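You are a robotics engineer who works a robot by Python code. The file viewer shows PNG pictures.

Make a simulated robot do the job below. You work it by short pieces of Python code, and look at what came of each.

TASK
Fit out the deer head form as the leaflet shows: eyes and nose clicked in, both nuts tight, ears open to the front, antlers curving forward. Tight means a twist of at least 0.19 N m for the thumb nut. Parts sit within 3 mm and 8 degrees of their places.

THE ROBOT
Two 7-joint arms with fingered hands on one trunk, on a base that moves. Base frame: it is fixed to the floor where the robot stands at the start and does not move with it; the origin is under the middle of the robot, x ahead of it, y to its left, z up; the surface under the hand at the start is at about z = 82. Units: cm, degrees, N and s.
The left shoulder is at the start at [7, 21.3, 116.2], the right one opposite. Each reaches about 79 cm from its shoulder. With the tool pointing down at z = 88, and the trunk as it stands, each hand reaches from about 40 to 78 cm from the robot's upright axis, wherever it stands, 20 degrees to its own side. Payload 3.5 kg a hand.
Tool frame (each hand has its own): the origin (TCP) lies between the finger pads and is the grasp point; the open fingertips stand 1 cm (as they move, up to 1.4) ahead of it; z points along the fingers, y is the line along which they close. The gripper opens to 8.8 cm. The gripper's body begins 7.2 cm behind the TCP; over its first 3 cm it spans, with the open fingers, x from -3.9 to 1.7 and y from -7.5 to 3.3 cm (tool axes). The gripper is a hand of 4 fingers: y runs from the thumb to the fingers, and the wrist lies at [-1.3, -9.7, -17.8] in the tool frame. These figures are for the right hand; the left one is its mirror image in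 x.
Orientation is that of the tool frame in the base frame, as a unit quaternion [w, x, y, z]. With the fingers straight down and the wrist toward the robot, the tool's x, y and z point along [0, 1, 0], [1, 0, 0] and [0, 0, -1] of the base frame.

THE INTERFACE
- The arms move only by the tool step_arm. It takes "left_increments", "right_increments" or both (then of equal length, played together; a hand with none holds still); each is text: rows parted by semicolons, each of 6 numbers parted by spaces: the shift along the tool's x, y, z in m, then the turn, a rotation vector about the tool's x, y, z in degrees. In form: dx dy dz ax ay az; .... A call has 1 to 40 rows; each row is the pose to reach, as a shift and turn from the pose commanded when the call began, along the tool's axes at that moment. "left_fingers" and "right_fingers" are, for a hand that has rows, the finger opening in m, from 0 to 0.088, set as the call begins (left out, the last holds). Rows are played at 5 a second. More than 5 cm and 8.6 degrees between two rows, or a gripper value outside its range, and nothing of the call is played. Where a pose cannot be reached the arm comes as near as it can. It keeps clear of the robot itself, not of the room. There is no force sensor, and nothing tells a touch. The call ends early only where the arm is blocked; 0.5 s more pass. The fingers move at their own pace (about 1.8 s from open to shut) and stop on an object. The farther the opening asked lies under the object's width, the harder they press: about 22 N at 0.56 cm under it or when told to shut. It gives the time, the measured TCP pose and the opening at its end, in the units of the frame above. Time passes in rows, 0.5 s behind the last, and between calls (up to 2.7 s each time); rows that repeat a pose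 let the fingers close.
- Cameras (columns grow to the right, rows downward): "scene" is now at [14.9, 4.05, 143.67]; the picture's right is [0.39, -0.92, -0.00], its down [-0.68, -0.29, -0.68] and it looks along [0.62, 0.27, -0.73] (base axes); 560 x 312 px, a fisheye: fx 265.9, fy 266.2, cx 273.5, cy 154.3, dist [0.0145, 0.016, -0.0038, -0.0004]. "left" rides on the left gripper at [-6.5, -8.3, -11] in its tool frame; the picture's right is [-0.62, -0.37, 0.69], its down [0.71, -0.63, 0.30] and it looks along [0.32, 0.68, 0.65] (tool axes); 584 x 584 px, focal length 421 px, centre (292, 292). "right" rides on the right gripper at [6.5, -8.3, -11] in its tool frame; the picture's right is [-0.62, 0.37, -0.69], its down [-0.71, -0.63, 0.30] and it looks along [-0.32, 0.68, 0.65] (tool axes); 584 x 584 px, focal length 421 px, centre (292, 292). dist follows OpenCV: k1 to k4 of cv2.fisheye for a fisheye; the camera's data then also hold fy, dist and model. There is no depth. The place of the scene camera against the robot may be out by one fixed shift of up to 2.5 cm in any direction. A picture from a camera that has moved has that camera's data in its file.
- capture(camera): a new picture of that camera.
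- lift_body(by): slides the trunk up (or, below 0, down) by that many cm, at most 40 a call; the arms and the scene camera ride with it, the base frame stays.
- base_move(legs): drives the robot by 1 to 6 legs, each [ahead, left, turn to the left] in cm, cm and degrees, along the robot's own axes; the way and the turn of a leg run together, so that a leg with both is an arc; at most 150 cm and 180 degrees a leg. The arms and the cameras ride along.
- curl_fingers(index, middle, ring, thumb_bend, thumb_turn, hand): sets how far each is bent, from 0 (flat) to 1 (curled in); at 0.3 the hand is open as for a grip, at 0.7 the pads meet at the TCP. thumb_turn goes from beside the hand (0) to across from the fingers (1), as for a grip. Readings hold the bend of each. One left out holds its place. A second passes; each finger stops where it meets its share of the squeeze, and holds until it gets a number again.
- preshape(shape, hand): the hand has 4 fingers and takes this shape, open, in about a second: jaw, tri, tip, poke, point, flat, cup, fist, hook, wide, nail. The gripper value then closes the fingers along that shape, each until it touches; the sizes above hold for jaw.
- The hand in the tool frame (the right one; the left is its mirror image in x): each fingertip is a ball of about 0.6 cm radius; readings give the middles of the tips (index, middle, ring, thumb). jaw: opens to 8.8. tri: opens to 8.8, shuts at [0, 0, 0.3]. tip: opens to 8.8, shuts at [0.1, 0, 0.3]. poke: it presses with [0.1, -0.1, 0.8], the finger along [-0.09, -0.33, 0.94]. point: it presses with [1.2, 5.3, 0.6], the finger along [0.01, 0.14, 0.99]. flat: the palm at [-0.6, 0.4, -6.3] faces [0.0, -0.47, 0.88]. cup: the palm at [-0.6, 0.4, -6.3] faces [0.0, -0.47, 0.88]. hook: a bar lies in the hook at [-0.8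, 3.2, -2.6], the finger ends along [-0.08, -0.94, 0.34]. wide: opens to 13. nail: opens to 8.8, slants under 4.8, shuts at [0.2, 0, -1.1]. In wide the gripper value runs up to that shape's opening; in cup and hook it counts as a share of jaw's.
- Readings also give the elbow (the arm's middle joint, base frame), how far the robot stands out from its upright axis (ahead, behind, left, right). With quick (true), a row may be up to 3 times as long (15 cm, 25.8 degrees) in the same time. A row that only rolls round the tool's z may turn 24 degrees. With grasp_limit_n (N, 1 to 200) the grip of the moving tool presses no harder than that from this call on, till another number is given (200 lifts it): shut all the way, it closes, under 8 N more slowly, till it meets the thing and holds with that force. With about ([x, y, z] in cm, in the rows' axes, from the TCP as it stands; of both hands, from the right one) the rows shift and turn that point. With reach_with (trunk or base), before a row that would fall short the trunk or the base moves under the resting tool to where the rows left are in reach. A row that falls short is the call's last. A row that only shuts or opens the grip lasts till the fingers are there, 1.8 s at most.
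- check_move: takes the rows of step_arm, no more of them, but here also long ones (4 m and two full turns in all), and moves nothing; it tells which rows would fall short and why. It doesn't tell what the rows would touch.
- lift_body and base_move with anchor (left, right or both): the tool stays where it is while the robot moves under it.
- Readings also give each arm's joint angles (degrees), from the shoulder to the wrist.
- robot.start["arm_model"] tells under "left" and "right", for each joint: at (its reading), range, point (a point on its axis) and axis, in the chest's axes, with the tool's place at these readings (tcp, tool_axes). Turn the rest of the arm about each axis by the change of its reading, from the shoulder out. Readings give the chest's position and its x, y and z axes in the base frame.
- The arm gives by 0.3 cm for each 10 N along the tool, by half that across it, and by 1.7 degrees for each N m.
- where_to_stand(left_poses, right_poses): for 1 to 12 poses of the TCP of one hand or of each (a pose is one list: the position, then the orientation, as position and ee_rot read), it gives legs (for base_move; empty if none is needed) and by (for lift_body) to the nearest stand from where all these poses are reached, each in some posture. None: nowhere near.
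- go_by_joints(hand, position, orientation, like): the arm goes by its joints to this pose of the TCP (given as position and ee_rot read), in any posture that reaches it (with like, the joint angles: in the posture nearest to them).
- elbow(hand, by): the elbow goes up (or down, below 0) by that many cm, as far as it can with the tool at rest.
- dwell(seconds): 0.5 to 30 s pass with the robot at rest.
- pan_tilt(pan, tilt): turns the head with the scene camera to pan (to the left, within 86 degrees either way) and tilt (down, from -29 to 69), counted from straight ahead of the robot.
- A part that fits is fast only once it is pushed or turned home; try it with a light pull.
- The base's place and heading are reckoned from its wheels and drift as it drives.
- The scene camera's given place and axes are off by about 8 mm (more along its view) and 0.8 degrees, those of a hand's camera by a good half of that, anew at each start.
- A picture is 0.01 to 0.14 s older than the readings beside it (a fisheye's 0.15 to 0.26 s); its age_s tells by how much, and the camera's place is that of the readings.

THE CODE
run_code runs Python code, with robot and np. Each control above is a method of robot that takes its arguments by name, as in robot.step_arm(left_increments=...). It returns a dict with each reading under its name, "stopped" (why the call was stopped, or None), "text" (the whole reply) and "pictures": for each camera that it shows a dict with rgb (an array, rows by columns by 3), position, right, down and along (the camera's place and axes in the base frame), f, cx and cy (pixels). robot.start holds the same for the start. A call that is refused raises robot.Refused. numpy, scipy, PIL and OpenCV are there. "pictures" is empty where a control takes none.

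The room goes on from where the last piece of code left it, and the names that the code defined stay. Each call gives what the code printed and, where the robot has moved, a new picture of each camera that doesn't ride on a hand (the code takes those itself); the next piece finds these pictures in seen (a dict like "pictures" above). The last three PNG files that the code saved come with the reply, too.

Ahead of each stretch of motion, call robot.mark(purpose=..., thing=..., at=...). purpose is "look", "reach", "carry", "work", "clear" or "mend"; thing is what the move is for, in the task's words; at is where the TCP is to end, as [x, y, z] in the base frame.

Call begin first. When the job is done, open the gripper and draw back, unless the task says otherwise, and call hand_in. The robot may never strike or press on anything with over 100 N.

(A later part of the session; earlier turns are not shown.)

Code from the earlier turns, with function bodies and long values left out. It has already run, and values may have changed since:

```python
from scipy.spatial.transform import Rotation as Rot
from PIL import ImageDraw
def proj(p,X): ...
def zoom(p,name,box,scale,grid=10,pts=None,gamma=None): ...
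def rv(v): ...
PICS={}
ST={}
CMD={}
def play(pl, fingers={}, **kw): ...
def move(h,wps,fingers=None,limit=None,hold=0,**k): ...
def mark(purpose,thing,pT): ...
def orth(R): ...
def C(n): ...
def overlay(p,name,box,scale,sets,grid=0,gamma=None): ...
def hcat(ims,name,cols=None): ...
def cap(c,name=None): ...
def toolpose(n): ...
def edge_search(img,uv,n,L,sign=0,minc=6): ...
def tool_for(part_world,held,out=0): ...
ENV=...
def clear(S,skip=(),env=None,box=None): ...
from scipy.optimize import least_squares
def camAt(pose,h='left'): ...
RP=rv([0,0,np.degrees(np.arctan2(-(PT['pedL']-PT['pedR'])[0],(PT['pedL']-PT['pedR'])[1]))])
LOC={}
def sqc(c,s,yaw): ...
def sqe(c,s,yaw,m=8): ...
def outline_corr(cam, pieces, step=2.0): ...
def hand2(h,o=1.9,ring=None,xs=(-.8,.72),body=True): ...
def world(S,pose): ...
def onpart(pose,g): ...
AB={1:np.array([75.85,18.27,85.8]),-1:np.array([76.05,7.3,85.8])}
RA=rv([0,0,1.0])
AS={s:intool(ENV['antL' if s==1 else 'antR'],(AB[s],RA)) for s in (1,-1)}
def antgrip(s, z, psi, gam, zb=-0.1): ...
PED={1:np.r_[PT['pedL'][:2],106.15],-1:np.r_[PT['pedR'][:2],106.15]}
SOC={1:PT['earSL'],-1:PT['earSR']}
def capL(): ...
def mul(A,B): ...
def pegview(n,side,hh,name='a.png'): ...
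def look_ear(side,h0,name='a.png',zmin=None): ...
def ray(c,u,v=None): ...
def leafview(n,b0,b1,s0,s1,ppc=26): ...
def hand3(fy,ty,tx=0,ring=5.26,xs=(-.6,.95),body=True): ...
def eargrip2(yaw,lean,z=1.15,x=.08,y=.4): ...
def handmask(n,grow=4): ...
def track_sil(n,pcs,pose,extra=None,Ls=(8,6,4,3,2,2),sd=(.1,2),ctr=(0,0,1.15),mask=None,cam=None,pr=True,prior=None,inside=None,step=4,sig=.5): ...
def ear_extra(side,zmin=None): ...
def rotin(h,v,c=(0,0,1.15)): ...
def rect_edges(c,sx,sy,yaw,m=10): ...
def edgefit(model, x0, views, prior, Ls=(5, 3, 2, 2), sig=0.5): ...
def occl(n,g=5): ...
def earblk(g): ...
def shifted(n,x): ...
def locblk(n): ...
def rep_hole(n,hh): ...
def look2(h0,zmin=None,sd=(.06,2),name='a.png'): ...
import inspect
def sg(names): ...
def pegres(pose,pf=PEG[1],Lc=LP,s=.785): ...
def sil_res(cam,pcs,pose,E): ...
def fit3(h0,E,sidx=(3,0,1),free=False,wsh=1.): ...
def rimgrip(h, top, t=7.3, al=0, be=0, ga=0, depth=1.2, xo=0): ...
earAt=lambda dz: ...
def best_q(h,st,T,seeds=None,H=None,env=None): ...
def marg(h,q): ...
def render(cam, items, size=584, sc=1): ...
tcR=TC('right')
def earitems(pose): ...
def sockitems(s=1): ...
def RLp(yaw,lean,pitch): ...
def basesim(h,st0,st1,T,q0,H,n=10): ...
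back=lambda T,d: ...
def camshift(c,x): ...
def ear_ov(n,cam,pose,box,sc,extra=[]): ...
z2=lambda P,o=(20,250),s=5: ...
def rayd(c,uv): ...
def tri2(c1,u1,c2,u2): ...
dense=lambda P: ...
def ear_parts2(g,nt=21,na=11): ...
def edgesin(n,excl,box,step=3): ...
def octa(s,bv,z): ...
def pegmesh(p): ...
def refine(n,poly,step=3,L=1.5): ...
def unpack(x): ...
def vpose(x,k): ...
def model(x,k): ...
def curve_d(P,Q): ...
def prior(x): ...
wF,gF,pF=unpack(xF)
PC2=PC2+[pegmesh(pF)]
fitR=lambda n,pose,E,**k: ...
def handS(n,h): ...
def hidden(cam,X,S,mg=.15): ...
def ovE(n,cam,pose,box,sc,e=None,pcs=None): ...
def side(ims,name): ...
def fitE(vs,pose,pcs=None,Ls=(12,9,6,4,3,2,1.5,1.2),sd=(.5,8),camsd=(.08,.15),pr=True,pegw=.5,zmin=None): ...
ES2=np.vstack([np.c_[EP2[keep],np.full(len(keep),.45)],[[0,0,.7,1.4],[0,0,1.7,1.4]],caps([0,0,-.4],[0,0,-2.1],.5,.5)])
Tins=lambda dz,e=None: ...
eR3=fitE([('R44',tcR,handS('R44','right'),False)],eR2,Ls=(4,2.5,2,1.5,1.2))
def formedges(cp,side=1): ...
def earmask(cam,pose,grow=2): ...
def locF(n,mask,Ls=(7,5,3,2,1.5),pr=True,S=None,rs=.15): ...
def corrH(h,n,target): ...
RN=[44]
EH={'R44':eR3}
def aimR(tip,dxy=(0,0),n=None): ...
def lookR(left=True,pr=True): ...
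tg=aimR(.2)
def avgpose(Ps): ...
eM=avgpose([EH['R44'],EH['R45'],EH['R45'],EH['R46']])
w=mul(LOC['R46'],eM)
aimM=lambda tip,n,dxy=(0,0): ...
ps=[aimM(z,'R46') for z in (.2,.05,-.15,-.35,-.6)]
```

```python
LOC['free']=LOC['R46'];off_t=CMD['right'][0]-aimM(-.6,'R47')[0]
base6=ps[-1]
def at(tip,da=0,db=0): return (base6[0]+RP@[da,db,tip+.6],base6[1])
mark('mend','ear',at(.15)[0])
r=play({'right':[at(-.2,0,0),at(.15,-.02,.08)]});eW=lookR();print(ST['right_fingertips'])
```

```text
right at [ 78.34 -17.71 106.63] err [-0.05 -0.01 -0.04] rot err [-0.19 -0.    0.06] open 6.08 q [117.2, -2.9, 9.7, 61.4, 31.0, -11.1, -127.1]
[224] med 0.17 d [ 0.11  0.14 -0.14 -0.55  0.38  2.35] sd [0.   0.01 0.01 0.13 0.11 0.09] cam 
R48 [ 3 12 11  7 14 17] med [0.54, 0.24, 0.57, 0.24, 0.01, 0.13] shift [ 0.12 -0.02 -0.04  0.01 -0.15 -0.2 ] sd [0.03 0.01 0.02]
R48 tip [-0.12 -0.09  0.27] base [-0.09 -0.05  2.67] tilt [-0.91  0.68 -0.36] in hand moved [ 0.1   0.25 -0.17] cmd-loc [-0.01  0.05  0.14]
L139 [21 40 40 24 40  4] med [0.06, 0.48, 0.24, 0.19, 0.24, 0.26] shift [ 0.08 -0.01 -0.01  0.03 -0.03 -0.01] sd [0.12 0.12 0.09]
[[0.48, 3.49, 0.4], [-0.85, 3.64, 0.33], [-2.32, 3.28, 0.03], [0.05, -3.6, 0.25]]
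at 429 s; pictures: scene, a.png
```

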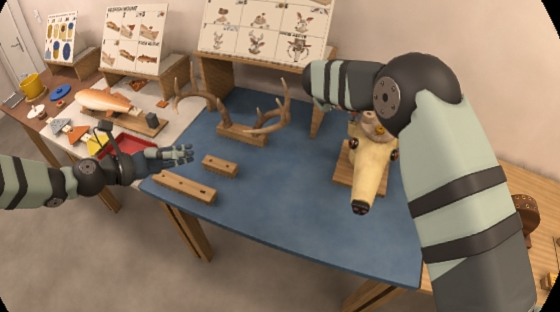

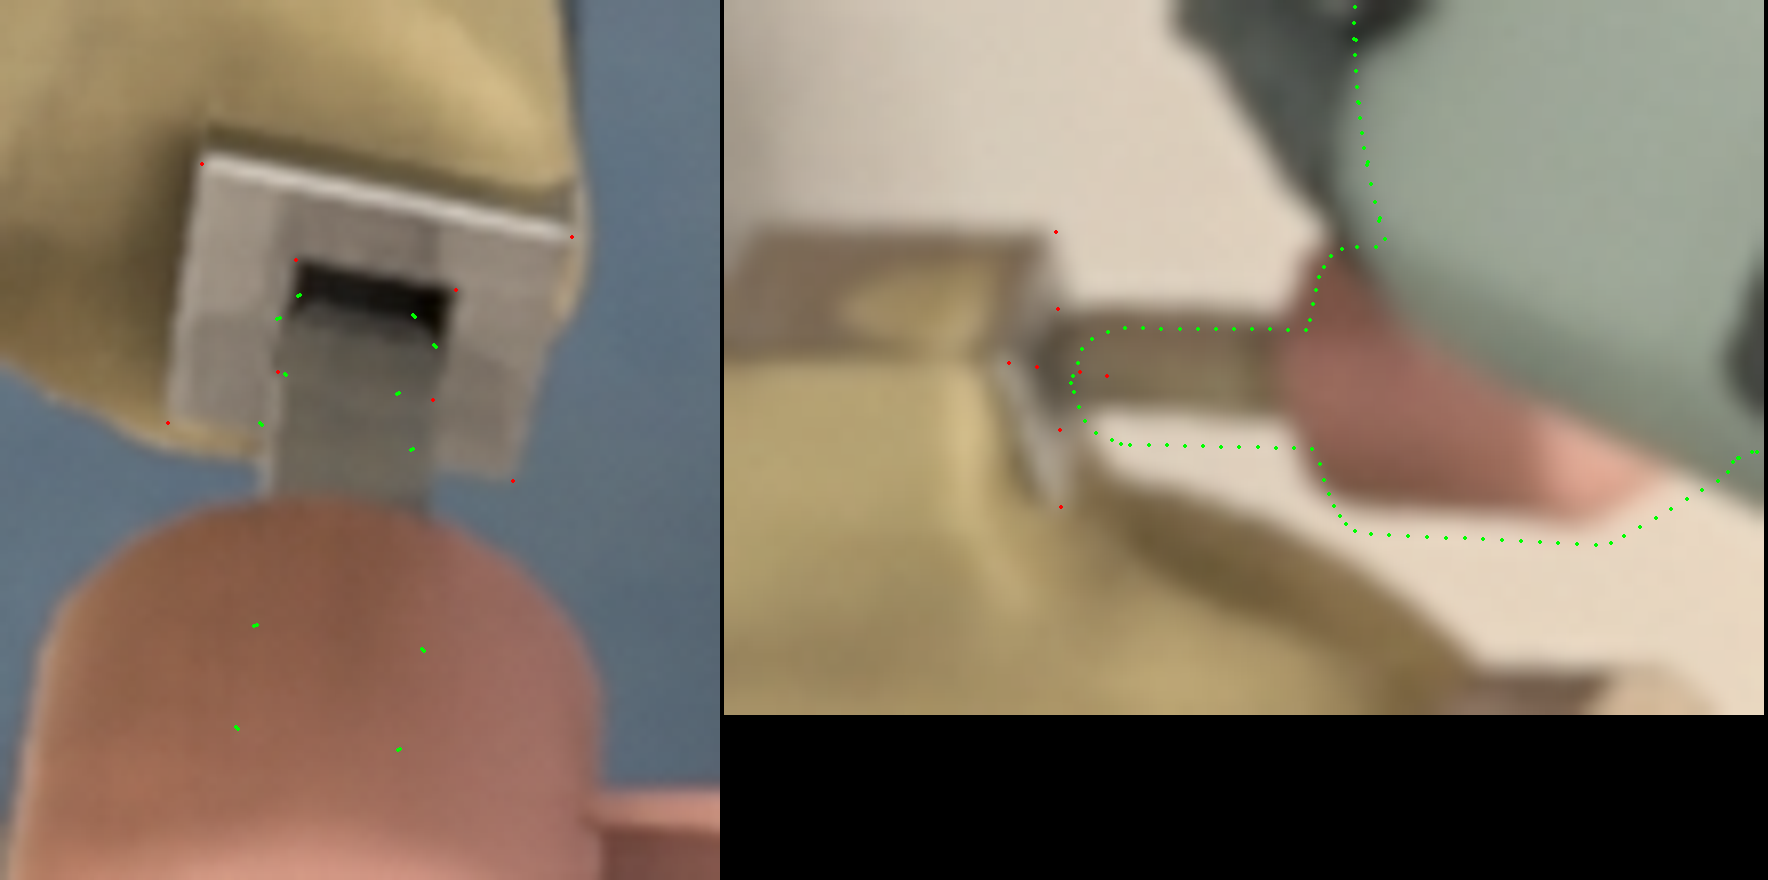

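```python
def fit2(nR,nLf,e0,pr=True,camL=None):
    tp=LOC[nR];cR=camAt(tp,'right');cL=camL or camAt(LOC[nLf]);SH=world(handS(nR,'right'),tp);SH2=np.vstack([SH,world(hand2('right',3.55,ring=3.4)[-40:],tp)])
    pose=mul(tp,e0);V=np.vstack(PC2);npeg=len(V)-len(PC2[-1]);ctr=pose[0]+pose[1]@[0,0,-1];x=np.zeros(8);dz=pose[0][2]-SOC[1][2]
    P=lambda x:(rv(x[3:6])@(pose[0]-ctr)+ctr+x[:3],rv(x[3:6])@pose[1])
    for L in (3,2.5,2,1.5,1.5):
        obs=[]
        for n,cam,S,stp,mg in ((nR,cR,SH,3.,.15),(nLf,cL,SH2,1.,.35)):
            p,R=P(x);I,J,s,uv,nn=outline_corr(cam,[Q@R.T+p for Q in PC2],stp);X=V[I]*(1-s)+V[J]*s
            ok=(uv.min(1)>4)&(uv.max(1)<579)&~hidden(cam,X@R.T+p,S,mg)&(X[:,2]>-dz+(.55 if n==nLf else .35))
            if n==nLf: ok&=(X[:,2]<2.2)&(X[:,1]<1.5)
            X,uv,nn=X[ok],uv[ok],nn[ok];e,ok=edge_search(PICS[n]['rgb'].astype(float),uv,nn,L,0,2.5);obs.append((cam,X[ok],e[ok],nn[ok]))
        raw=lambda x:[((proj(c,X@P(x)[1].T+P(x)[0])-e)*nn).sum(1)-x[6+k] for k,(c,X,e,nn) in enumerate(obs)]
        def res(x):
            a,b=raw(x);r=np.r_[a/.6,b/.25];return np.r_[np.sign(r)*1.5*np.sqrt(np.log1p((r/1.5)**2)),x[:3]/.5,x[3:6]/5,x[6:]/[.3,1]]
        s_=least_squares(res,x,x_scale=[.1]*3+[1]*3+[.3,.3]);x=s_.x
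    eW=P(x)
    if pr: print(nR,nLf,[len(o[1]) for o in obs],'med',[round(float(np.median(np.abs(r))),2) for r in raw(x)],'bias',x[6:].round(2),'tip',(RP.T@(eW[0]-2.4*eW[1][:,2]-SOC[1])).round(3),'base',(RP.T@(eW[0]-SOC[1])).round(3),'tilt',np.degrees(Rot.from_matrix(RP.T@eW[1]).as_rotvec()).round(2))
    return eW
for m in ('L136','L137','L138','L139'): print(m,proj(camAt(LOC[m]),SOC[1]))
tl=locF('L135',earmask(C('L135'),mul(LOC['R44'],eR3),3),Ls=(3,2.5,2,1.5));print(proj(camAt(tl),SOC[1]));cLfix=camAt(tl)
for a,b in (('R44','L135'),('R45','L136'),('R46','L137'),('R47','L138'),('R48','L139')): eW=fit2(a,b,EH[a],camL=cLfix)
side([zoom(PICS[m],None,(470,335,560,385),10.9,0,pts=proj(cLfix,np.vstack([sqc(SOC[1],1.88,1.1),SOC[1]])),gamma=.9) for m in('L135','L139')],'a.png')
```

```text
L136 [491.93 355.15]
L137 [492.29 355.38]
L138 [491.84 355.03]
L139 [492.26 354.92]
L135 [21 40 40 24 40 28] med [0.16, 0.48, 0.22, 0.21, 0.22, 0.29] shift [ 0.38 -0.15 -0.19  0.08 -0.16 -0.03] sd [0.1  0.11 0.09]
[491.41 354.84]
R44 L135 [246, 97] med [0.14, 0.01] bias [0.14 0.25] tip [ 0.04 -0.04  4.06] base [ 0.06 -0.01  6.46] tilt [-0.71  0.6   0.84]
R45 L136 [245, 87] med [0.23, 0.01] bias [0.06 0.26] tip [-0.1  -0.06  0.79] base [-0.09 -0.11  3.19] tilt [ 1.2   0.27 -0.13]
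R46 L137 [239, 70] med [0.17, 0.01] bias [0.09 0.24] tip [-0.04  0.09  0.31] base [-0.03  0.11  2.71] tilt [-0.37  0.42  0.33]
R47 L138 [229, 45] med [0.24, 0.01] bias [0.03 0.26] tip [ 0.1  -0.12  0.1 ] base [0.11 0.03 2.49] tilt [-3.37  0.19  1.8 ]
R48 L139 [235, 64] med [0.27, 0.01] bias [-0.04  0.26] tip [ 0.16 -0.    0.05] base [ 0.13 -0.02  2.45] tilt [ 0.44 -0.83  0.55]
at 429 s; pictures: a.png
```

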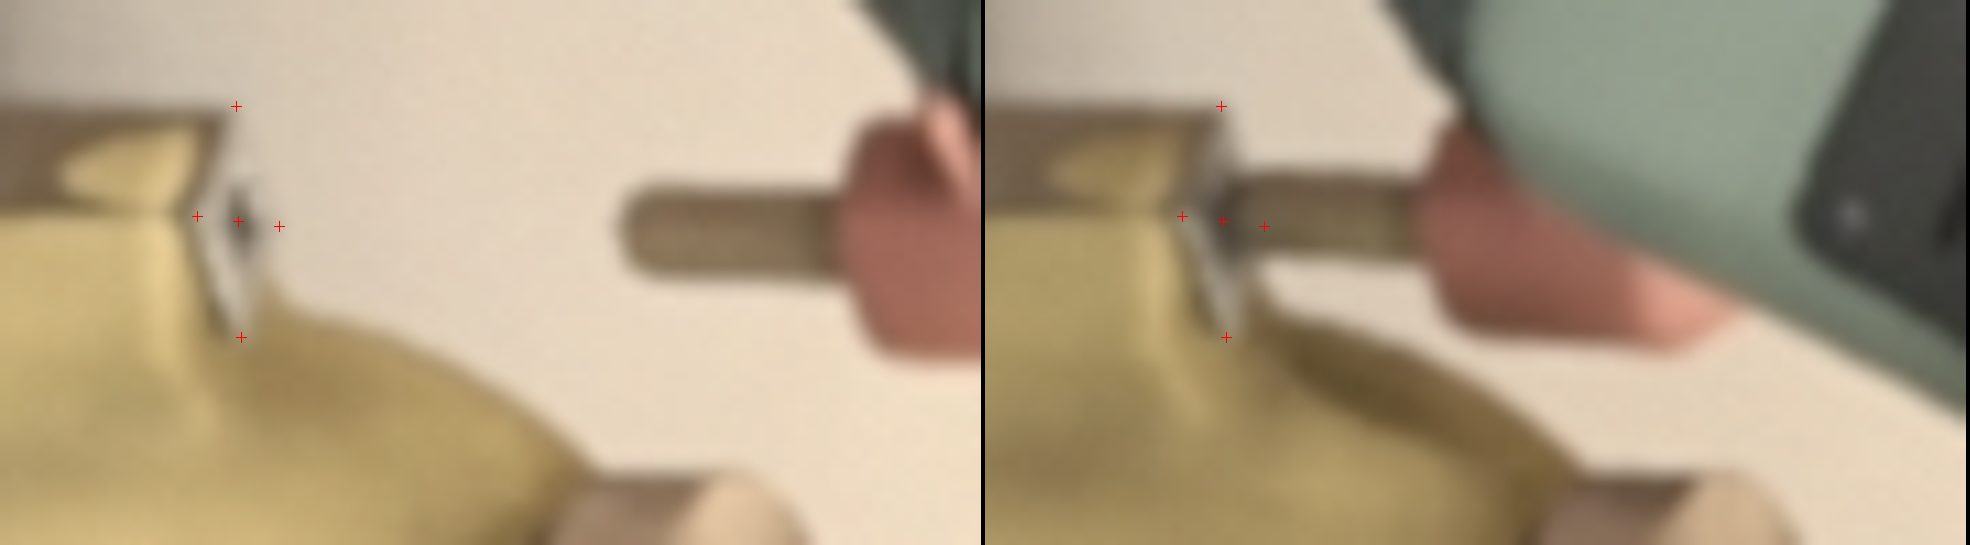

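```python
print([(k,PICS[k].get('age_s'),PICS[k]['st']['time']) for k in ('R46','L137','R47','L138','R48','L139')])
for i in range(2): eW=lookR();print(PICS['R%d'%RN[0]].get('age_s'),PICS['R%d'%RN[0]]['st']['time'])
```

```text
[('R46', 0.041, 426.8), ('L137', 0.023, 426.8), ('R47', 0.052, 428.2), ('L138', 0.035, 428.2), ('R48', 0.033, 428.9), ('L139', 0.049, 428.9)]
[222] med 0.14 d [ 0.04  0.08  0.08  0.15 -0.91  1.12] sd [0.   0.01 0.01 0.14 0.11 0.1 ] cam 
R49 [ 3 12 11  7 14 18] med [0.58, 0.2, 0.61, 0.22, 0.02, 0.11] shift [ 0.12 -0.02 -0.04  0.01 -0.15 -0.2 ] sd [0.03 0.01 0.02]
R49 tip [ 0.03 -0.04  0.13] base [ 0.01 -0.04  2.53] tilt [ 0.03 -0.32  0.13] in hand moved [0.01 0.13 0.12] cmd-loc [-0.01  0.05  0.14]
L140 [21 40 40 24 40  2] med [0.08, 0.46, 0.21, 0.19, 0.24, 0.35] shift [ 0.05  0.02 -0.01  0.01 -0.02  0.01] sd [0.13 0.13 0.1 ]
0.033 428.9
[221] med 0.14 d [-0.    0.    0.    0.03 -0.    0.04] sd [0.   0.01 0.01 0.14 0.11 0.1 ] cam 
R50 [ 3 12 11  7 14 18] med [0.54, 0.25, 0.58, 0.23, 0.01, 0.11] shift [ 0.11 -0.02 -0.04  0.01 -0.15 -0.2 ] sd [0.03 0.01 0.02]
R50 tip [ 0.03 -0.04  0.12] base [ 0.01 -0.04  2.52] tilt [ 0.06 -0.35  0.11] in hand moved [-0.    0.01  0.  ] cmd-loc [-0.01  0.05  0.14]
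L141 [21 40 40 24 40  2] med [0.25, 0.48, 0.21, 0.2, 0.24, 0.36] shift [ 0.01  0.05 -0.01 -0.   -0.02  0.01] sd [0.13 0.13 0.1 ]
0.033 428.9
at 429 s; pictures: a.png
```

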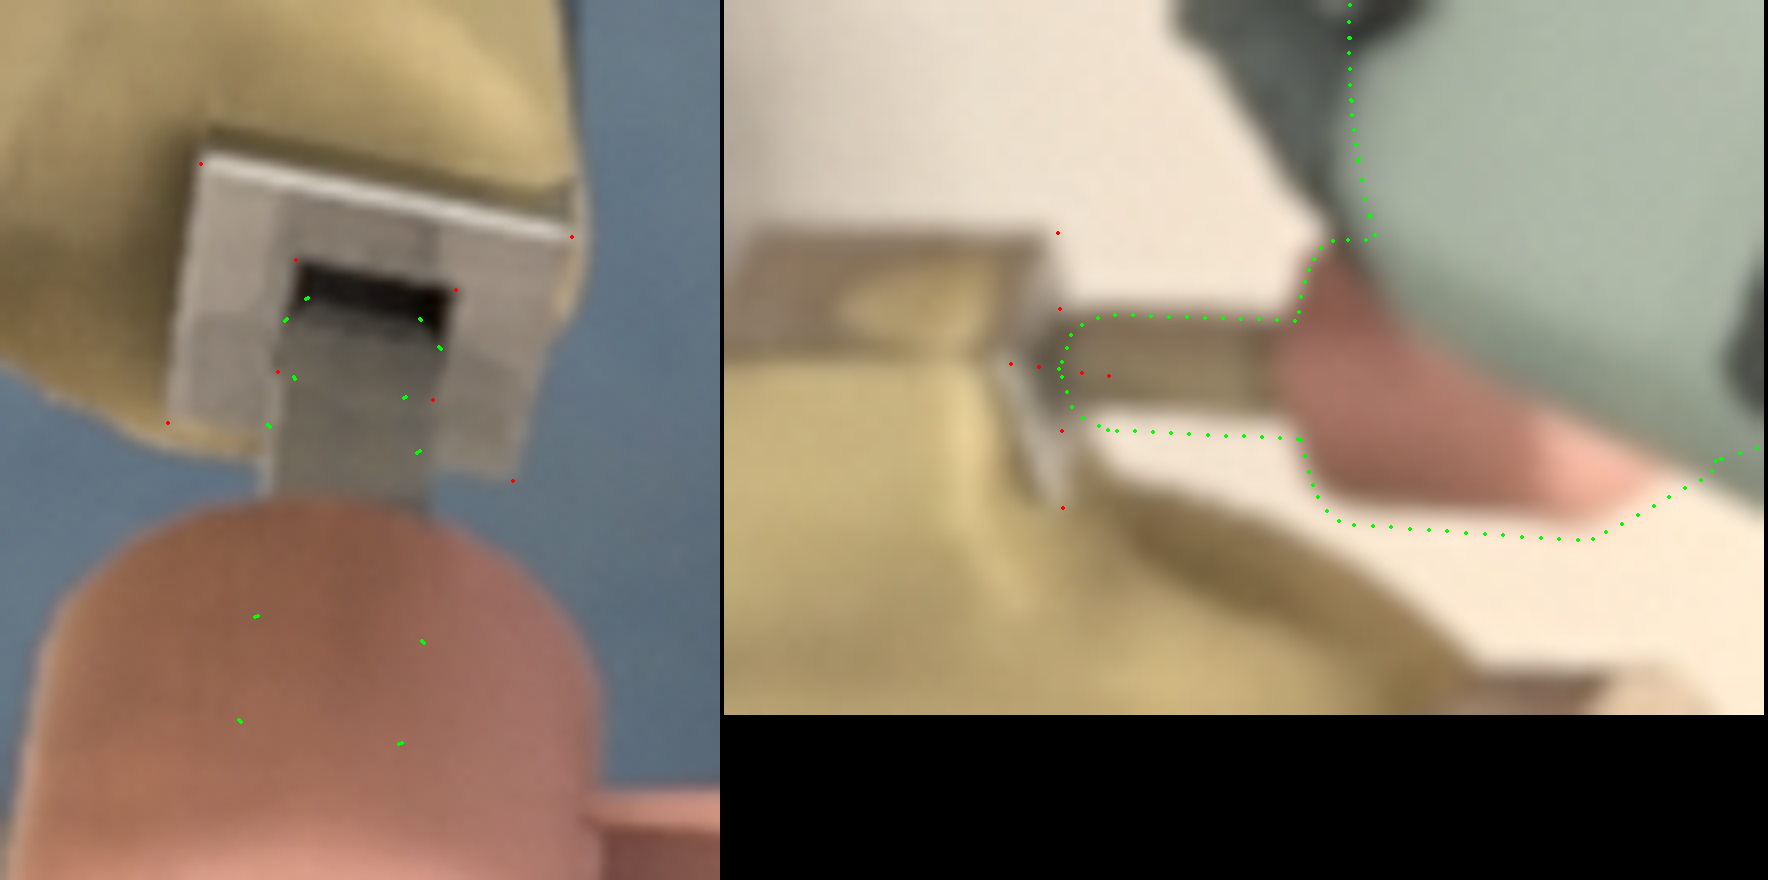

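```python
for n in ('R44','R45','R46','R47','R50'):
    e=EH[n];dz=mul(LOC[n],e)[0][2]-SOC[1][2]
    for i in range(2): e=fitE([(n,tcR,handS(n,'right'),False)],e,Ls=(4,2.5,2.5,2.5,2),zmin=None if dz>3.1 else -max(dz-1.2,0.01),pr=False)
    EH[n]=e;eW=mul(LOC[n],e);print(n,'in hand tip',(e[0]-2.4*e[1][:,2]).round(2),'tip',(RP.T@(eW[0]-2.4*eW[1][:,2]-SOC[1])).round(3),'tilt',np.degrees(Rot.from_matrix(RP.T@eW[1]).as_rotvec()).round(2),PICS[n]['st']['right_fingertips'][3])
src=inspect.getsource(lookR).replace("Ls=(4,2.5,2,1.5,1.2)","Ls=(9,6,4,4,2.5,2.5,2.5,2.5,2,2)");exec(src)
```

```text
R44 in hand tip [6.88 3.57 3.17] tip [ 0.02 -0.07  4.11] tilt [-1.15  0.38  0.22] [-0.09, -3.49, 0.26]
R45 in hand tip [6.86 3.79 3.18] tip [-0.05 -0.04  0.74] tilt [1.42 0.23 0.1 ] [0.12, -3.45, 0.32]
R46 in hand tip [6.9  3.66 3.08] tip [-0.09  0.08  0.34] tilt [-0.64  0.63  0.03] [-0.05, -3.52, 0.33]
R47 in hand tip [6.87 3.09 3.19] tip [-0.   -0.15  0.17] tilt [-3.82  0.45  1.39] [-0.34, -3.64, 0.24]
R50 in hand tip [6.89 3.65 3.13] tip [ 0.   -0.04  0.13] tilt [-0.01 -0.03  0.18] [0.05, -3.6, 0.25]
at 429 s; pictures: none, as the robot has not moved
```

```python
c=CMD['right'];ps=[(c[0]+RP@[-.03,.07,z],c[1]) for z in (0,-.1,-.22,-.36,-.5,-.65)]
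mark('work','ear',Tins(0)[0])
r=play({'right':ps});eW=lookR();print(ST['right_fingertips'])
```

```text
right at [ 78.23 -17.72 105.88] err [-0.13 -0.09 -0.14] rot err [-0.04  0.12 -0.15] open 6.0 q [116.1, -2.1, 11.7, 60.9, 32.6, -9.8, -128.5]
[220] med 0.26 d [-0.03 -0.06 -0.05  0.01  0.19 -1.01] sd [0.   0.01 0.02 0.16 0.13 0.11] cam 
R51 [ 4 11 12  7 11 10] med [0.52, 0.25, 0.2, 0.28, 0.07, 0.15] shift [ 0.03  0.09  0.   -0.01 -0.02 -0.03] sd [0.04 0.01 0.02]
R51 tip [-0.22  0.05 -0.39] base [-0.19  0.08  2.01] tilt [-0.86  0.66  0.3 ] in hand moved [-0.01 -0.1  -0.06] cmd-loc [ 0.1  -0.02  0.11]
L142 [21 40 40 24 40  3] med [0.03, 0.29, 0.25, 0.22, 0.23, 0.21] shift [ 0.03  0.03  0.04  0.02 -0.03  0.02] sd [0.12 0.13 0.1 ]
[[0.48, 3.49, 0.4], [-0.85, 3.64, 0.33], [-2.32, 3.28, 0.03], [0.01, -3.64, 0.32]]
at 430 s; pictures: scene, a.png
```

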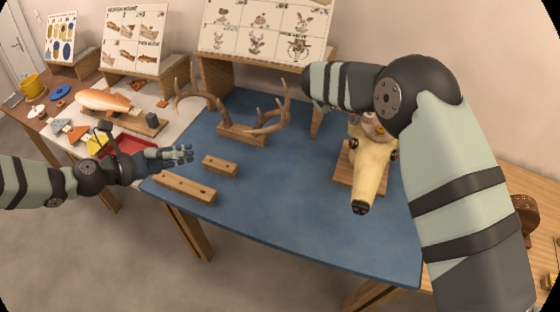

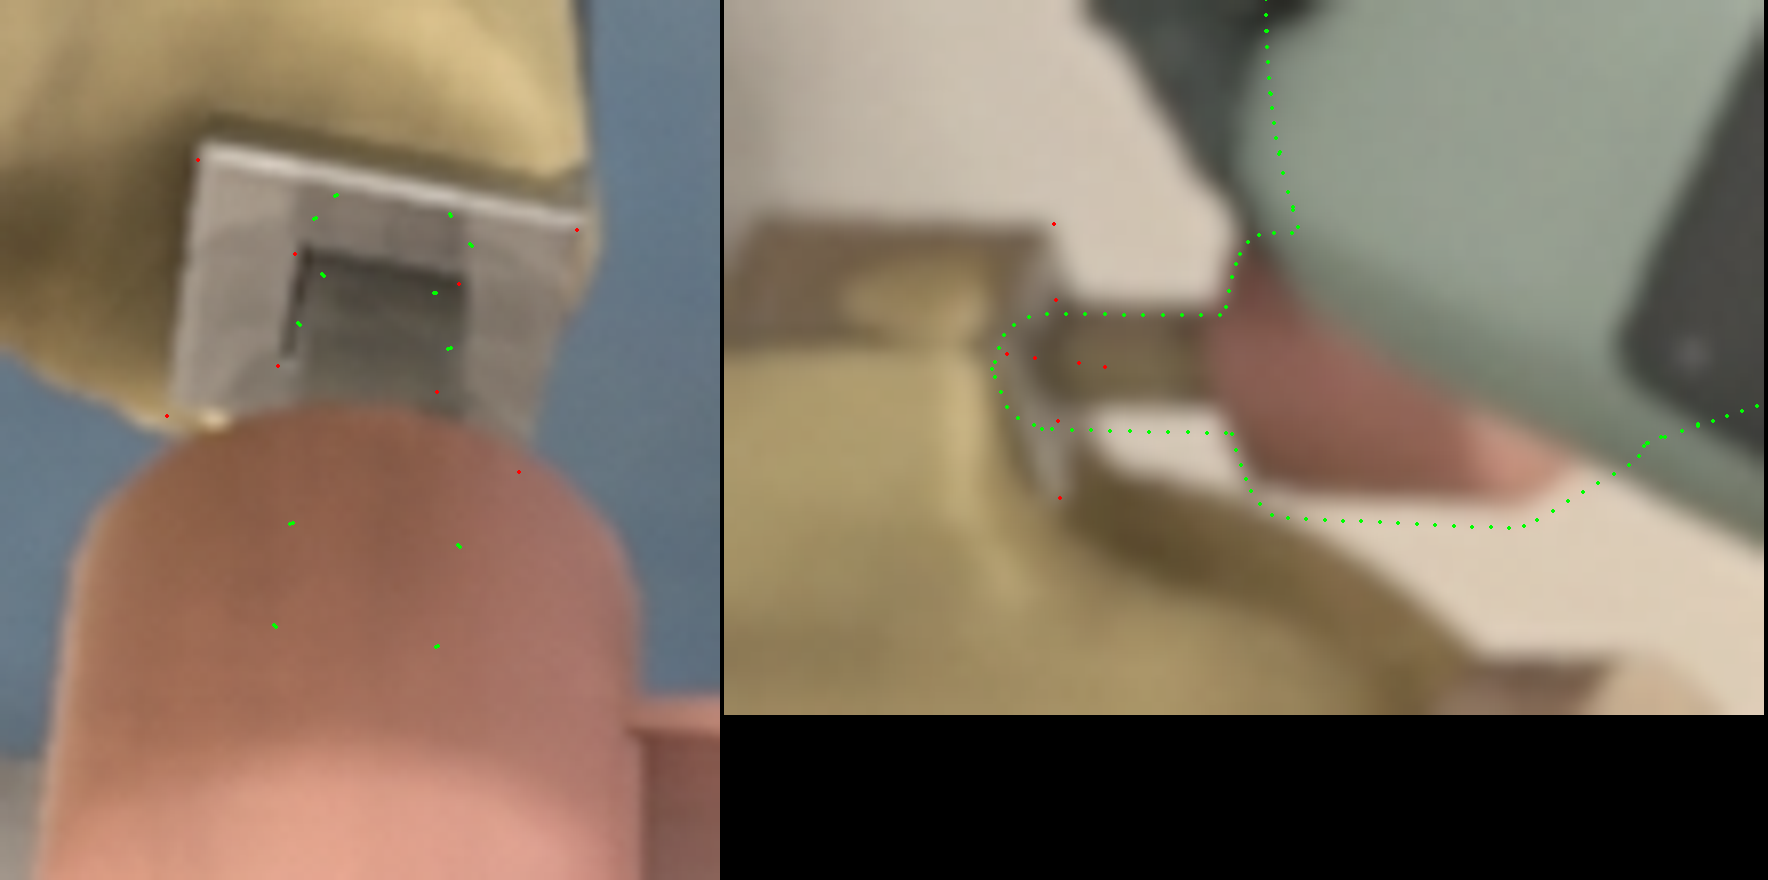

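```python
c=CMD['right'];ps=[(c[0]+RP@[0,-.03,z],c[1]) for z in (-.2,-.5,-.8,-1.1,-1.4,-1.7)]
r=play({'right':ps});eW=lookR();print(ST['right_fingertips'])
```

```text
right at [ 78.22 -17.59 104.28] err [-0.13  0.07 -0.04] rot err [ 0.09  0.08 -0.16] open 6.03 q [114.0, -2.3, 11.3, 60.2, 32.1, -8.5, -127.7]
[219] med 0.26 d [ 0.01  0.01 -0.    0.04 -0.11  0.27] sd [0.   0.01 0.02 0.15 0.12 0.1 ] cam 
R52 [ 3  9 11  6  6  0] med [0.25, 0.25, 0.22, 0.07, 0.06, None] shift [ 0.03 -0.04  0.01  0.05  0.02  0.04] sd [0.04 0.01 0.02]
R52 tip [-0.23  0.08 -2.03] base [-0.21  0.1   0.37] tilt [-0.47  0.44  0.38] in hand moved [0.01 0.02 0.  ] cmd-loc [ 0.12 -0.05  0.02]
L143 [21 39 40 24 40  0] med [0.18, 0.28, 0.18, 0.19, 0.25, None] shift [ 0.07 -0.04 -0.05 -0.03  0.03  0.02] sd [0.13 0.14 0.1 ]
[[0.48, 3.49, 0.4], [-0.85, 3.64, 0.33], [-2.32, 3.28, 0.03], [0.01, -3.64, 0.32]]
at 432 s; pictures: scene, a.png
```

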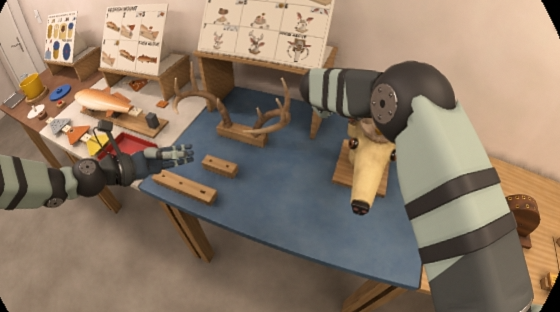

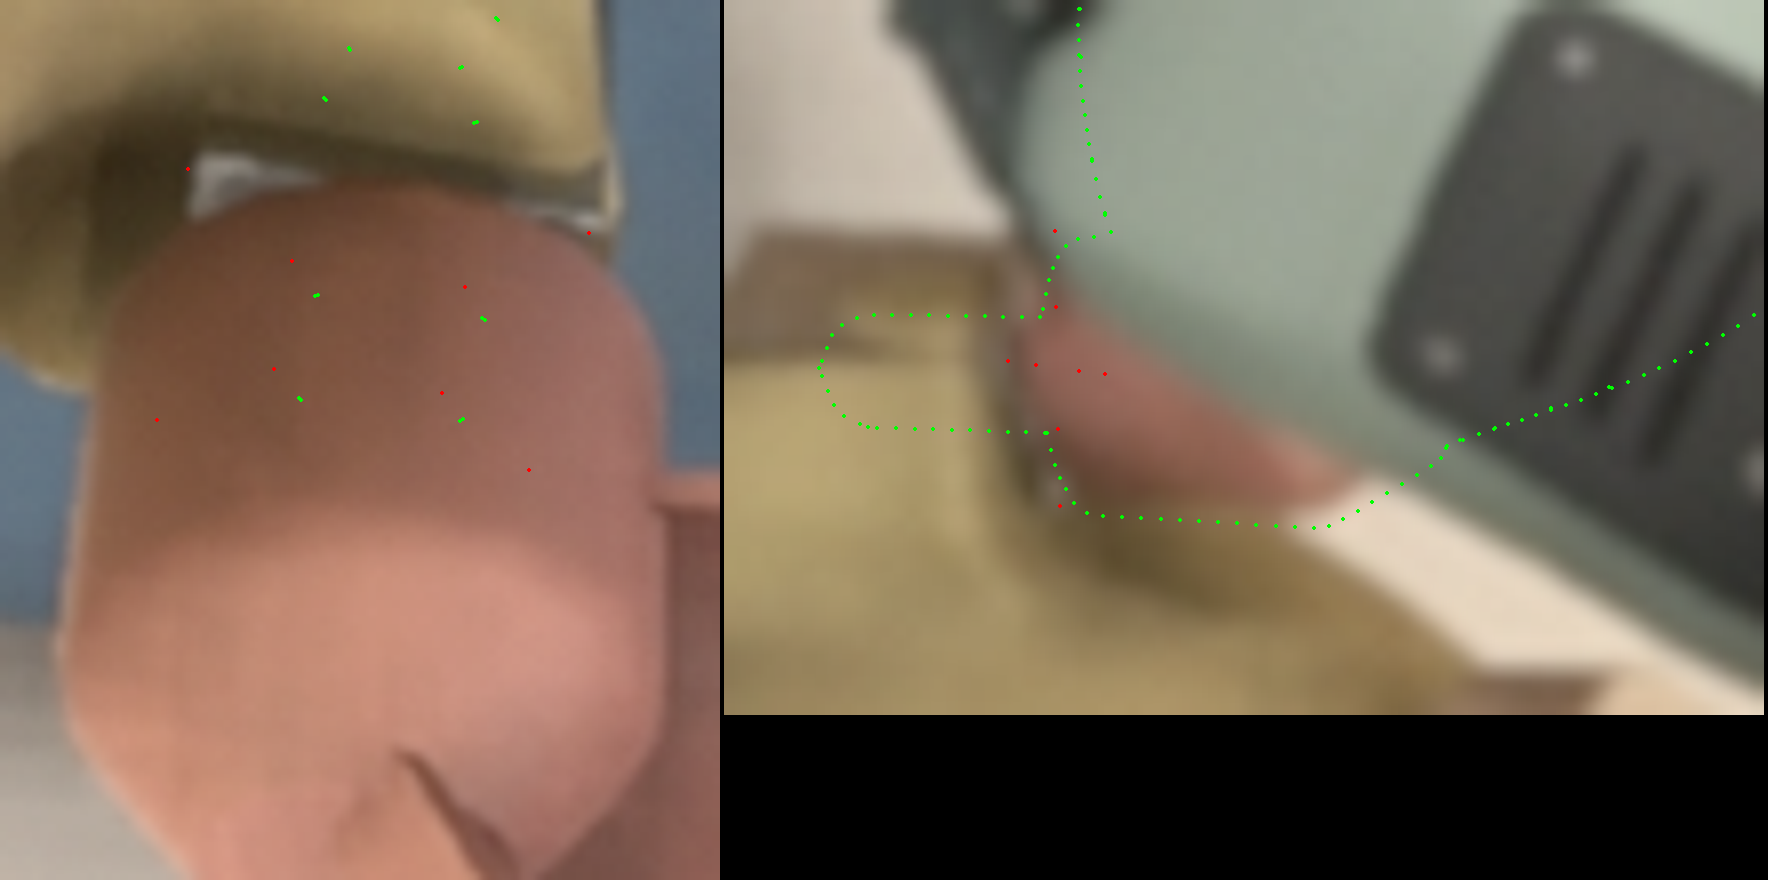

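```python
c=CMD['right'];cfree=c;ps=[(c[0]+RP@[0,0,z],c[1]) for z in (-.2,-.4,-.6,-.75)]
r=play({'right':ps});eW=lookR();print(ST['right_fingertips'])
def knob_x(m):
    a=PICS[m]['rgb'].astype(float);p=(a[355:358,480:510,0]-a[355:358,480:510,1]).mean(0);return p.round(0)
for m in ('L143',lookR.m): print(m,knob_x(m))
```

```text
right at [ 78.21 -17.44 103.83] err [-0.15  0.23  0.26] rot err [-0.13 -0.15  0.02] open 6.05 q [113.2, -2.5, 11.1, 59.7, 31.9, -8.2, -127.5]
[219] med 0.26 d [-0.1  -0.17  0.01  0.03 -0.27 -1.9 ] sd [0.   0.01 0.02 0.16 0.12 0.1 ] cam 
R53 [ 4  9 10  5  4  0] med [0.26, 0.28, 0.25, 0.22, 0.08, None] shift [-0.03 -0.04  0.07  0.07  0.03  0.03] sd [0.05 0.01 0.02]
R53 tip [-0.23  0.02 -2.21] base [-0.2   0.12  0.19] tilt [-2.35  0.76  1.13] in hand moved [-0.08 -0.26  0.03] cmd-loc [ 0.2  -0.15 -0.28]
L144 [21 40 40 24 40  0] med [0.17, 0.26, 0.23, 0.17, 0.22, None] shift [ 0.11 -0.01 -0.04  0.02  0.01  0.03] sd [0.13 0.14 0.1 ]
[[0.41, 3.43, 0.45], [-0.85, 3.64, 0.33], [-2.32, 3.28, 0.03], [-0.27, -3.63, 0.15]]
L143 [22. 22. 22. 22. 21. 20. 18. 16. 15. 21. 30. 38. 44. 45. 46. 47. 48. 49. 47. 44. 41. 34. 26. 18. 11.  4. -1. -4. -6. -6.]
L144 [21. 21. 21. 22. 22. 19. 18. 20. 25. 34. 41. 44. 45. 46. 45. 41. 36. 30. 24. 17. 11.  4. -1. -5. -6. -8. -8. -9. -9. -9.]
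at 433 s; pictures: scene, a.png
```

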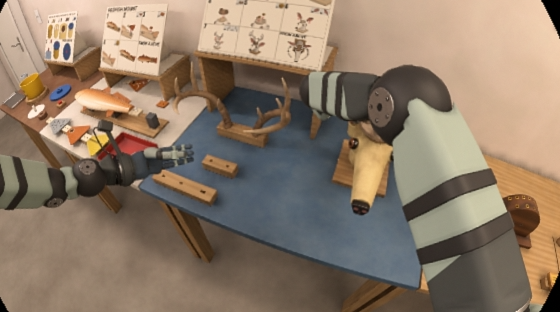

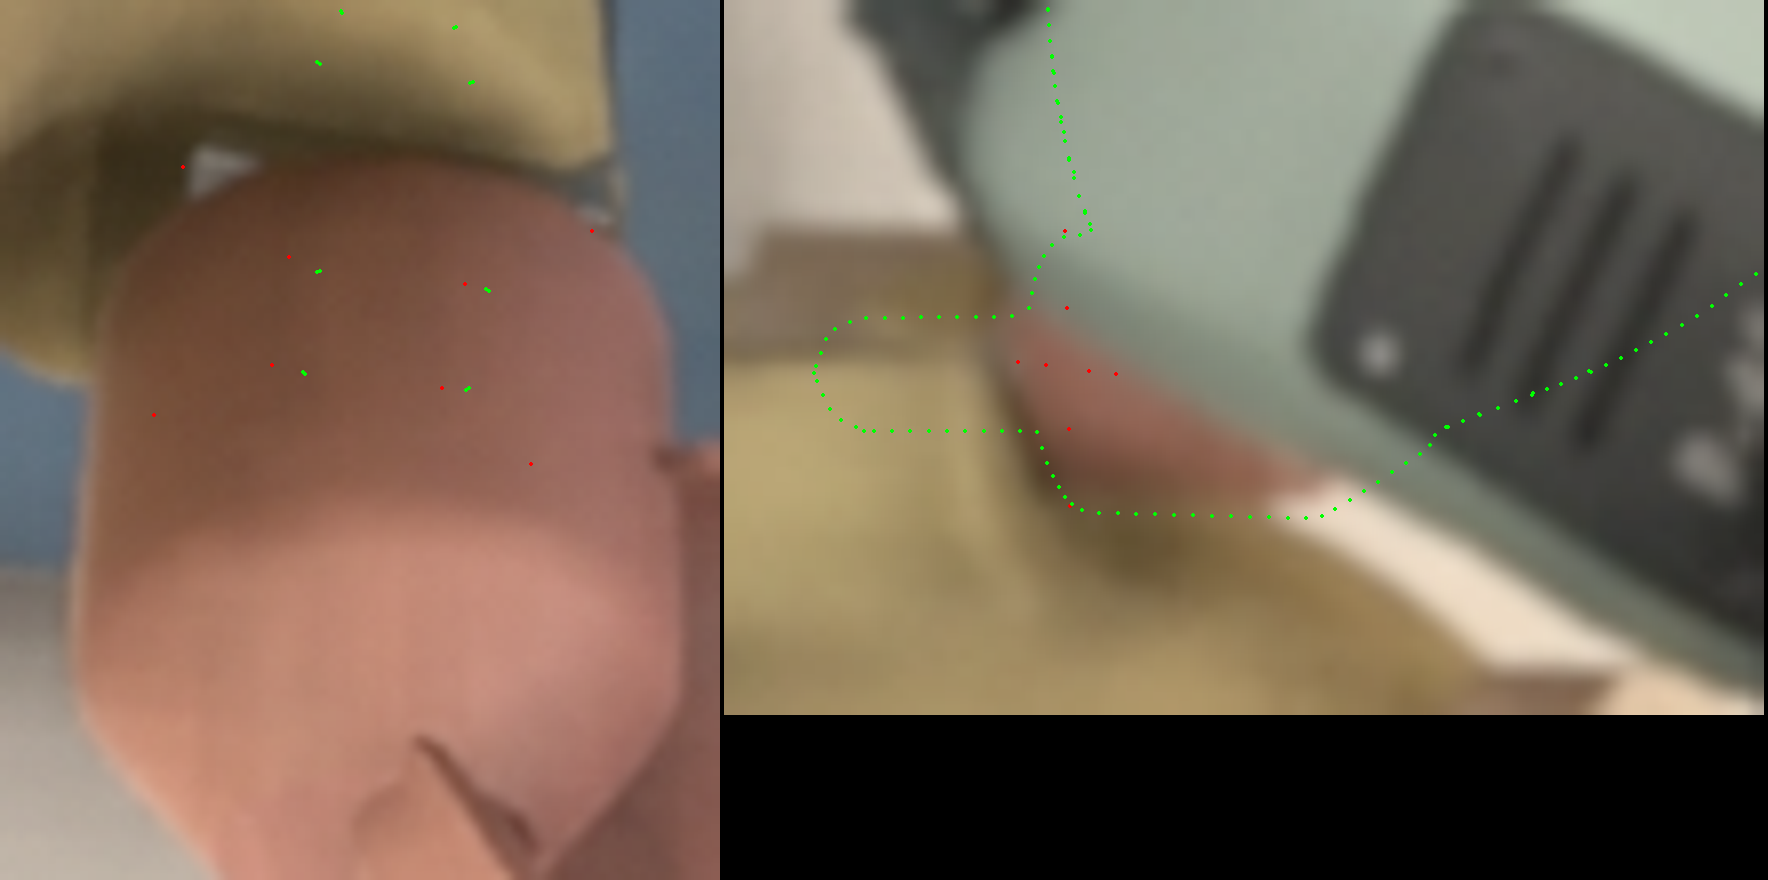

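```python
up=(cfree[0]+[0,0,-.2],cfree[1])
Topen=hand2('right',5.0,ring=5.0,xs=(-.5,.9));print({k:round(v,1) for k,v in clear(world(Topen,up)).items() if v<6})
mark('clear','ear',back(up,6)[0])
r=play({'right':[up,up]})
r=play({'right':[up]},{'right':8.8});print(ST['right_opening'])
RN[0]+=1;n='R%d'%RN[0];cap('right',n);e=fitE([(n,tcR,handS(n,'right'),False)],EH['R53'],Ls=(12,9,6,4,4,2.5,2.5,2.5,2),zmin=-.01);EH[n]=e;tp=locF(n,earmask(tcR,e));eW=mul(tp,e)
print('base',RP.T@(eW[0]-SOC[1]),'tilt',np.degrees(Rot.from_matrix(RP.T@eW[1]).as_rotvec()))
ovE(n,tcR,e,(0,100,500,584),2.2).save('a.png')
```

```text
{'form': np.float64(4.6), 'plate': np.float64(5.6), 'top': np.float64(5.4), 'legR': np.float64(4.6)}
right at [ 78.34 -17.58 104.09] err [-0.02  0.09 -0.03] rot err [-0.1   0.01  0.12] open 6.06 q [114.0, -2.4, 11.1, 60.4, 31.9, -8.5, -127.5]
right at [ 78.36 -17.58 104.05] err [-0.    0.09 -0.07] rot err [-0.1   0.01  0.12] open 8.7 q [113.9, -2.3, 11.1, 60.4, 31.8, -8.3, -127.4]
8.7
[226] med 0.25 d [-0.01  0.21  0.1  -1.76  0.6  -0.51] sd [0.   0.01 0.02 0.14 0.14 0.1 ] cam 
R54 [ 3  9 11  6  6  0] med [0.22, 0.31, 0.32, 0.14, 0.12, None] shift [-0.11 -0.05  0.04  0.07  0.02  0.02] sd [0.04 0.01 0.02]
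base [-0.16  0.12  0.19] tilt [-1.94  2.77  1.64]
at 435 s; pictures: scene, a.png
```

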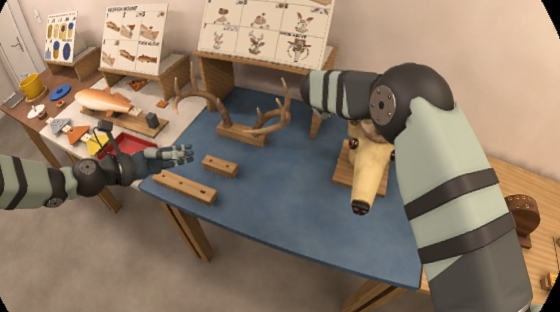

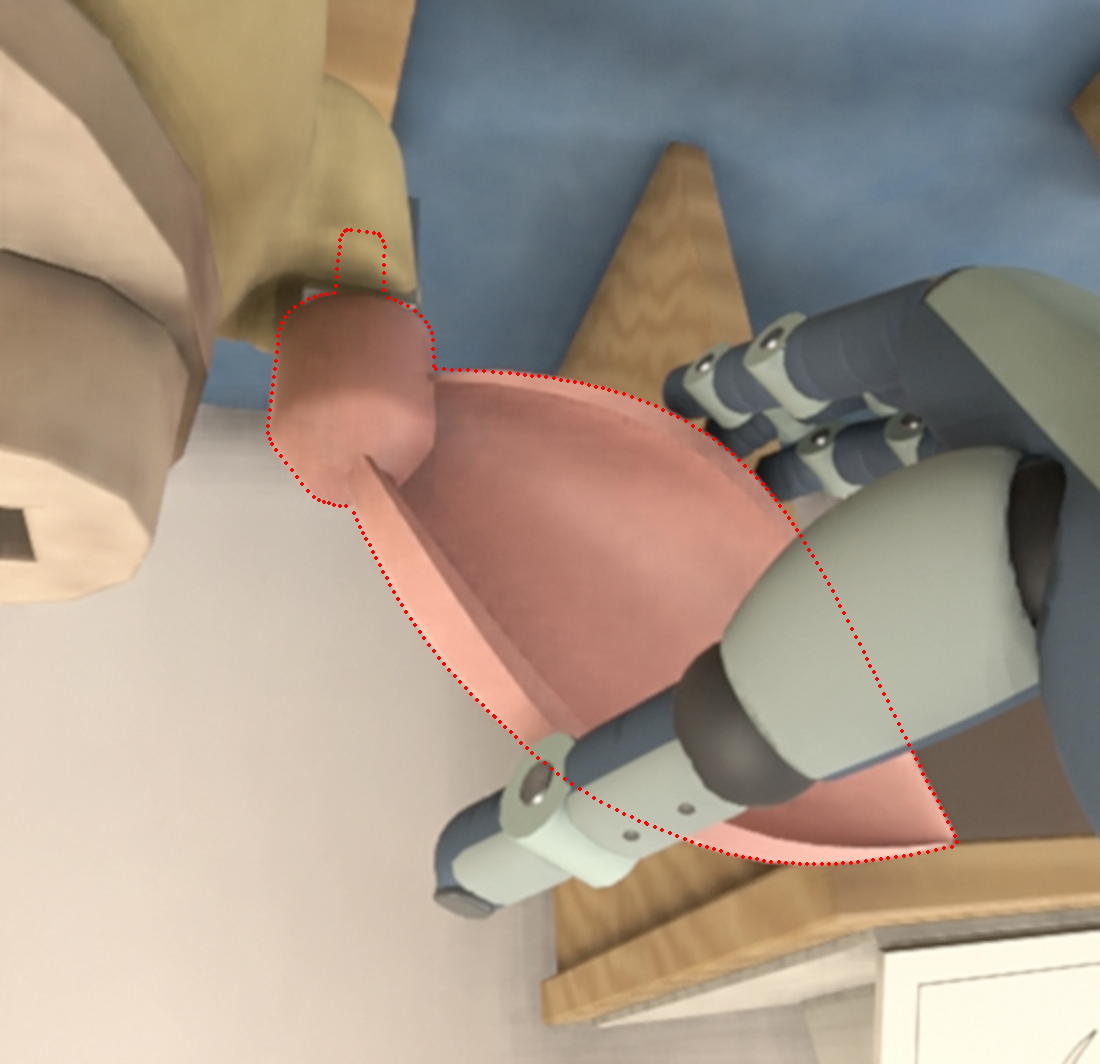

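```python
ENV['earL']=world(ES2,(SOC[1].copy(),eW[1]));earLW=(SOC[1].copy(),eW[1])
print(AS[1].shape,AS[1][:22].round(1).tolist())
print(RA,AB,PED)
for s in (1,-1):
    m=AS[s][:,3]**2;print(s,'com',(AS[s][:,:3]*m[:,None]).sum(0)/m.sum())
pegA=np.vstack([octa(1.,.02,0),octa(1.,.02,-2.2),octa(.75,.02,-2.6)])
def antitems(s,pose): return [(world(AS[s],pose),(170,125,80)),([pegA@pose[1].T+pose[0]],(90,90,200))]
ims=[]
for s,args in ((1,(4.3,-10,6)),(1,(4.3,-10,25)),(1,(4.3,-40,10)),(-1,(4.0,-45,0)),(-1,(4.0,-45,25)),(-1,(4.0,-10,10))):
    g=antgrip(s,*args);pose=(PED[s]+[0,0,3.1],RP);T=onpart(pose,g);cam=camAt(T)
    H=hand3(1.85,1.85,0,1.85,xs=(-.5,.9),body=False)
    im=render(cam,[(ENV['form'],(230,215,150)),(ENV['plate'],(200,170,150)),([sqc(PED[s]+[0,0,.05],3,1.1)],(180,150,120)),([sqc(PED[s]+[0,0,.3],1.05,1.1)],(0,0,0)),(world(H,T),(110,130,120))]+antitems(s,pose))
    uv=proj(cam,PED[s]);d=ImageDraw.Draw(im);d.ellipse([uv[0]-5,uv[1]-5,uv[0]+5,uv[1]+5],outline='red');d.text((5,5),str((s,args)),fill='black');ims.append(im)
hcat(ims,'a.png',3);
```

```text
(87, 4) [[0.0, -0.0, 0.4, 1.6], [0.0, 0.1, 1.0, 1.5], [0.0, 0.3, 1.6, 1.5], [0.1, 0.5, 2.2, 1.4], [0.2, 0.7, 2.8, 1.3], [0.4, 0.9, 3.4, 1.2], [0.5, 1.1, 3.9, 1.2], [0.7, 1.4, 4.4, 1.2], [0.9, 1.7, 5.0, 1.2], [1.0, 2.0, 5.5, 1.2], [1.2, 2.3, 5.9, 1.2], [1.4, 2.7, 6.4, 1.2], [1.5, 3.1, 6.9, 1.2], [1.6, 3.5, 7.3, 1.2], [1.7, 4.0, 7.7, 1.2], [1.8, 4.4, 8.2, 1.1], [1.8, 4.9, 8.6, 1.1], [1.8, 5.5, 8.9, 1.1], [1.7, 6.0, 9.3, 1.1], [1.6, 6.6, 9.7, 1.1], [1.5, 7.2, 10.0, 1.1], [1.3, 7.7, 10.4, 1.1]]
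[[ 1.   -0.02  0.  ]
 [ 0.02  1.    0.  ]
 [ 0.    0.    1.  ]] {1: array([75.85, 18.27, 85.8 ]), -1: array([76.05,  7.3 , 85.8 ])} {1: array([ 74.38, -26.18, 106.15]), -1: array([ 74.52, -33.37, 106.15])}
1 com [-1.38  6.44  9.56]
-1 com [-1.81 -6.43  9.53]
at 435 s; pictures: a.png
```

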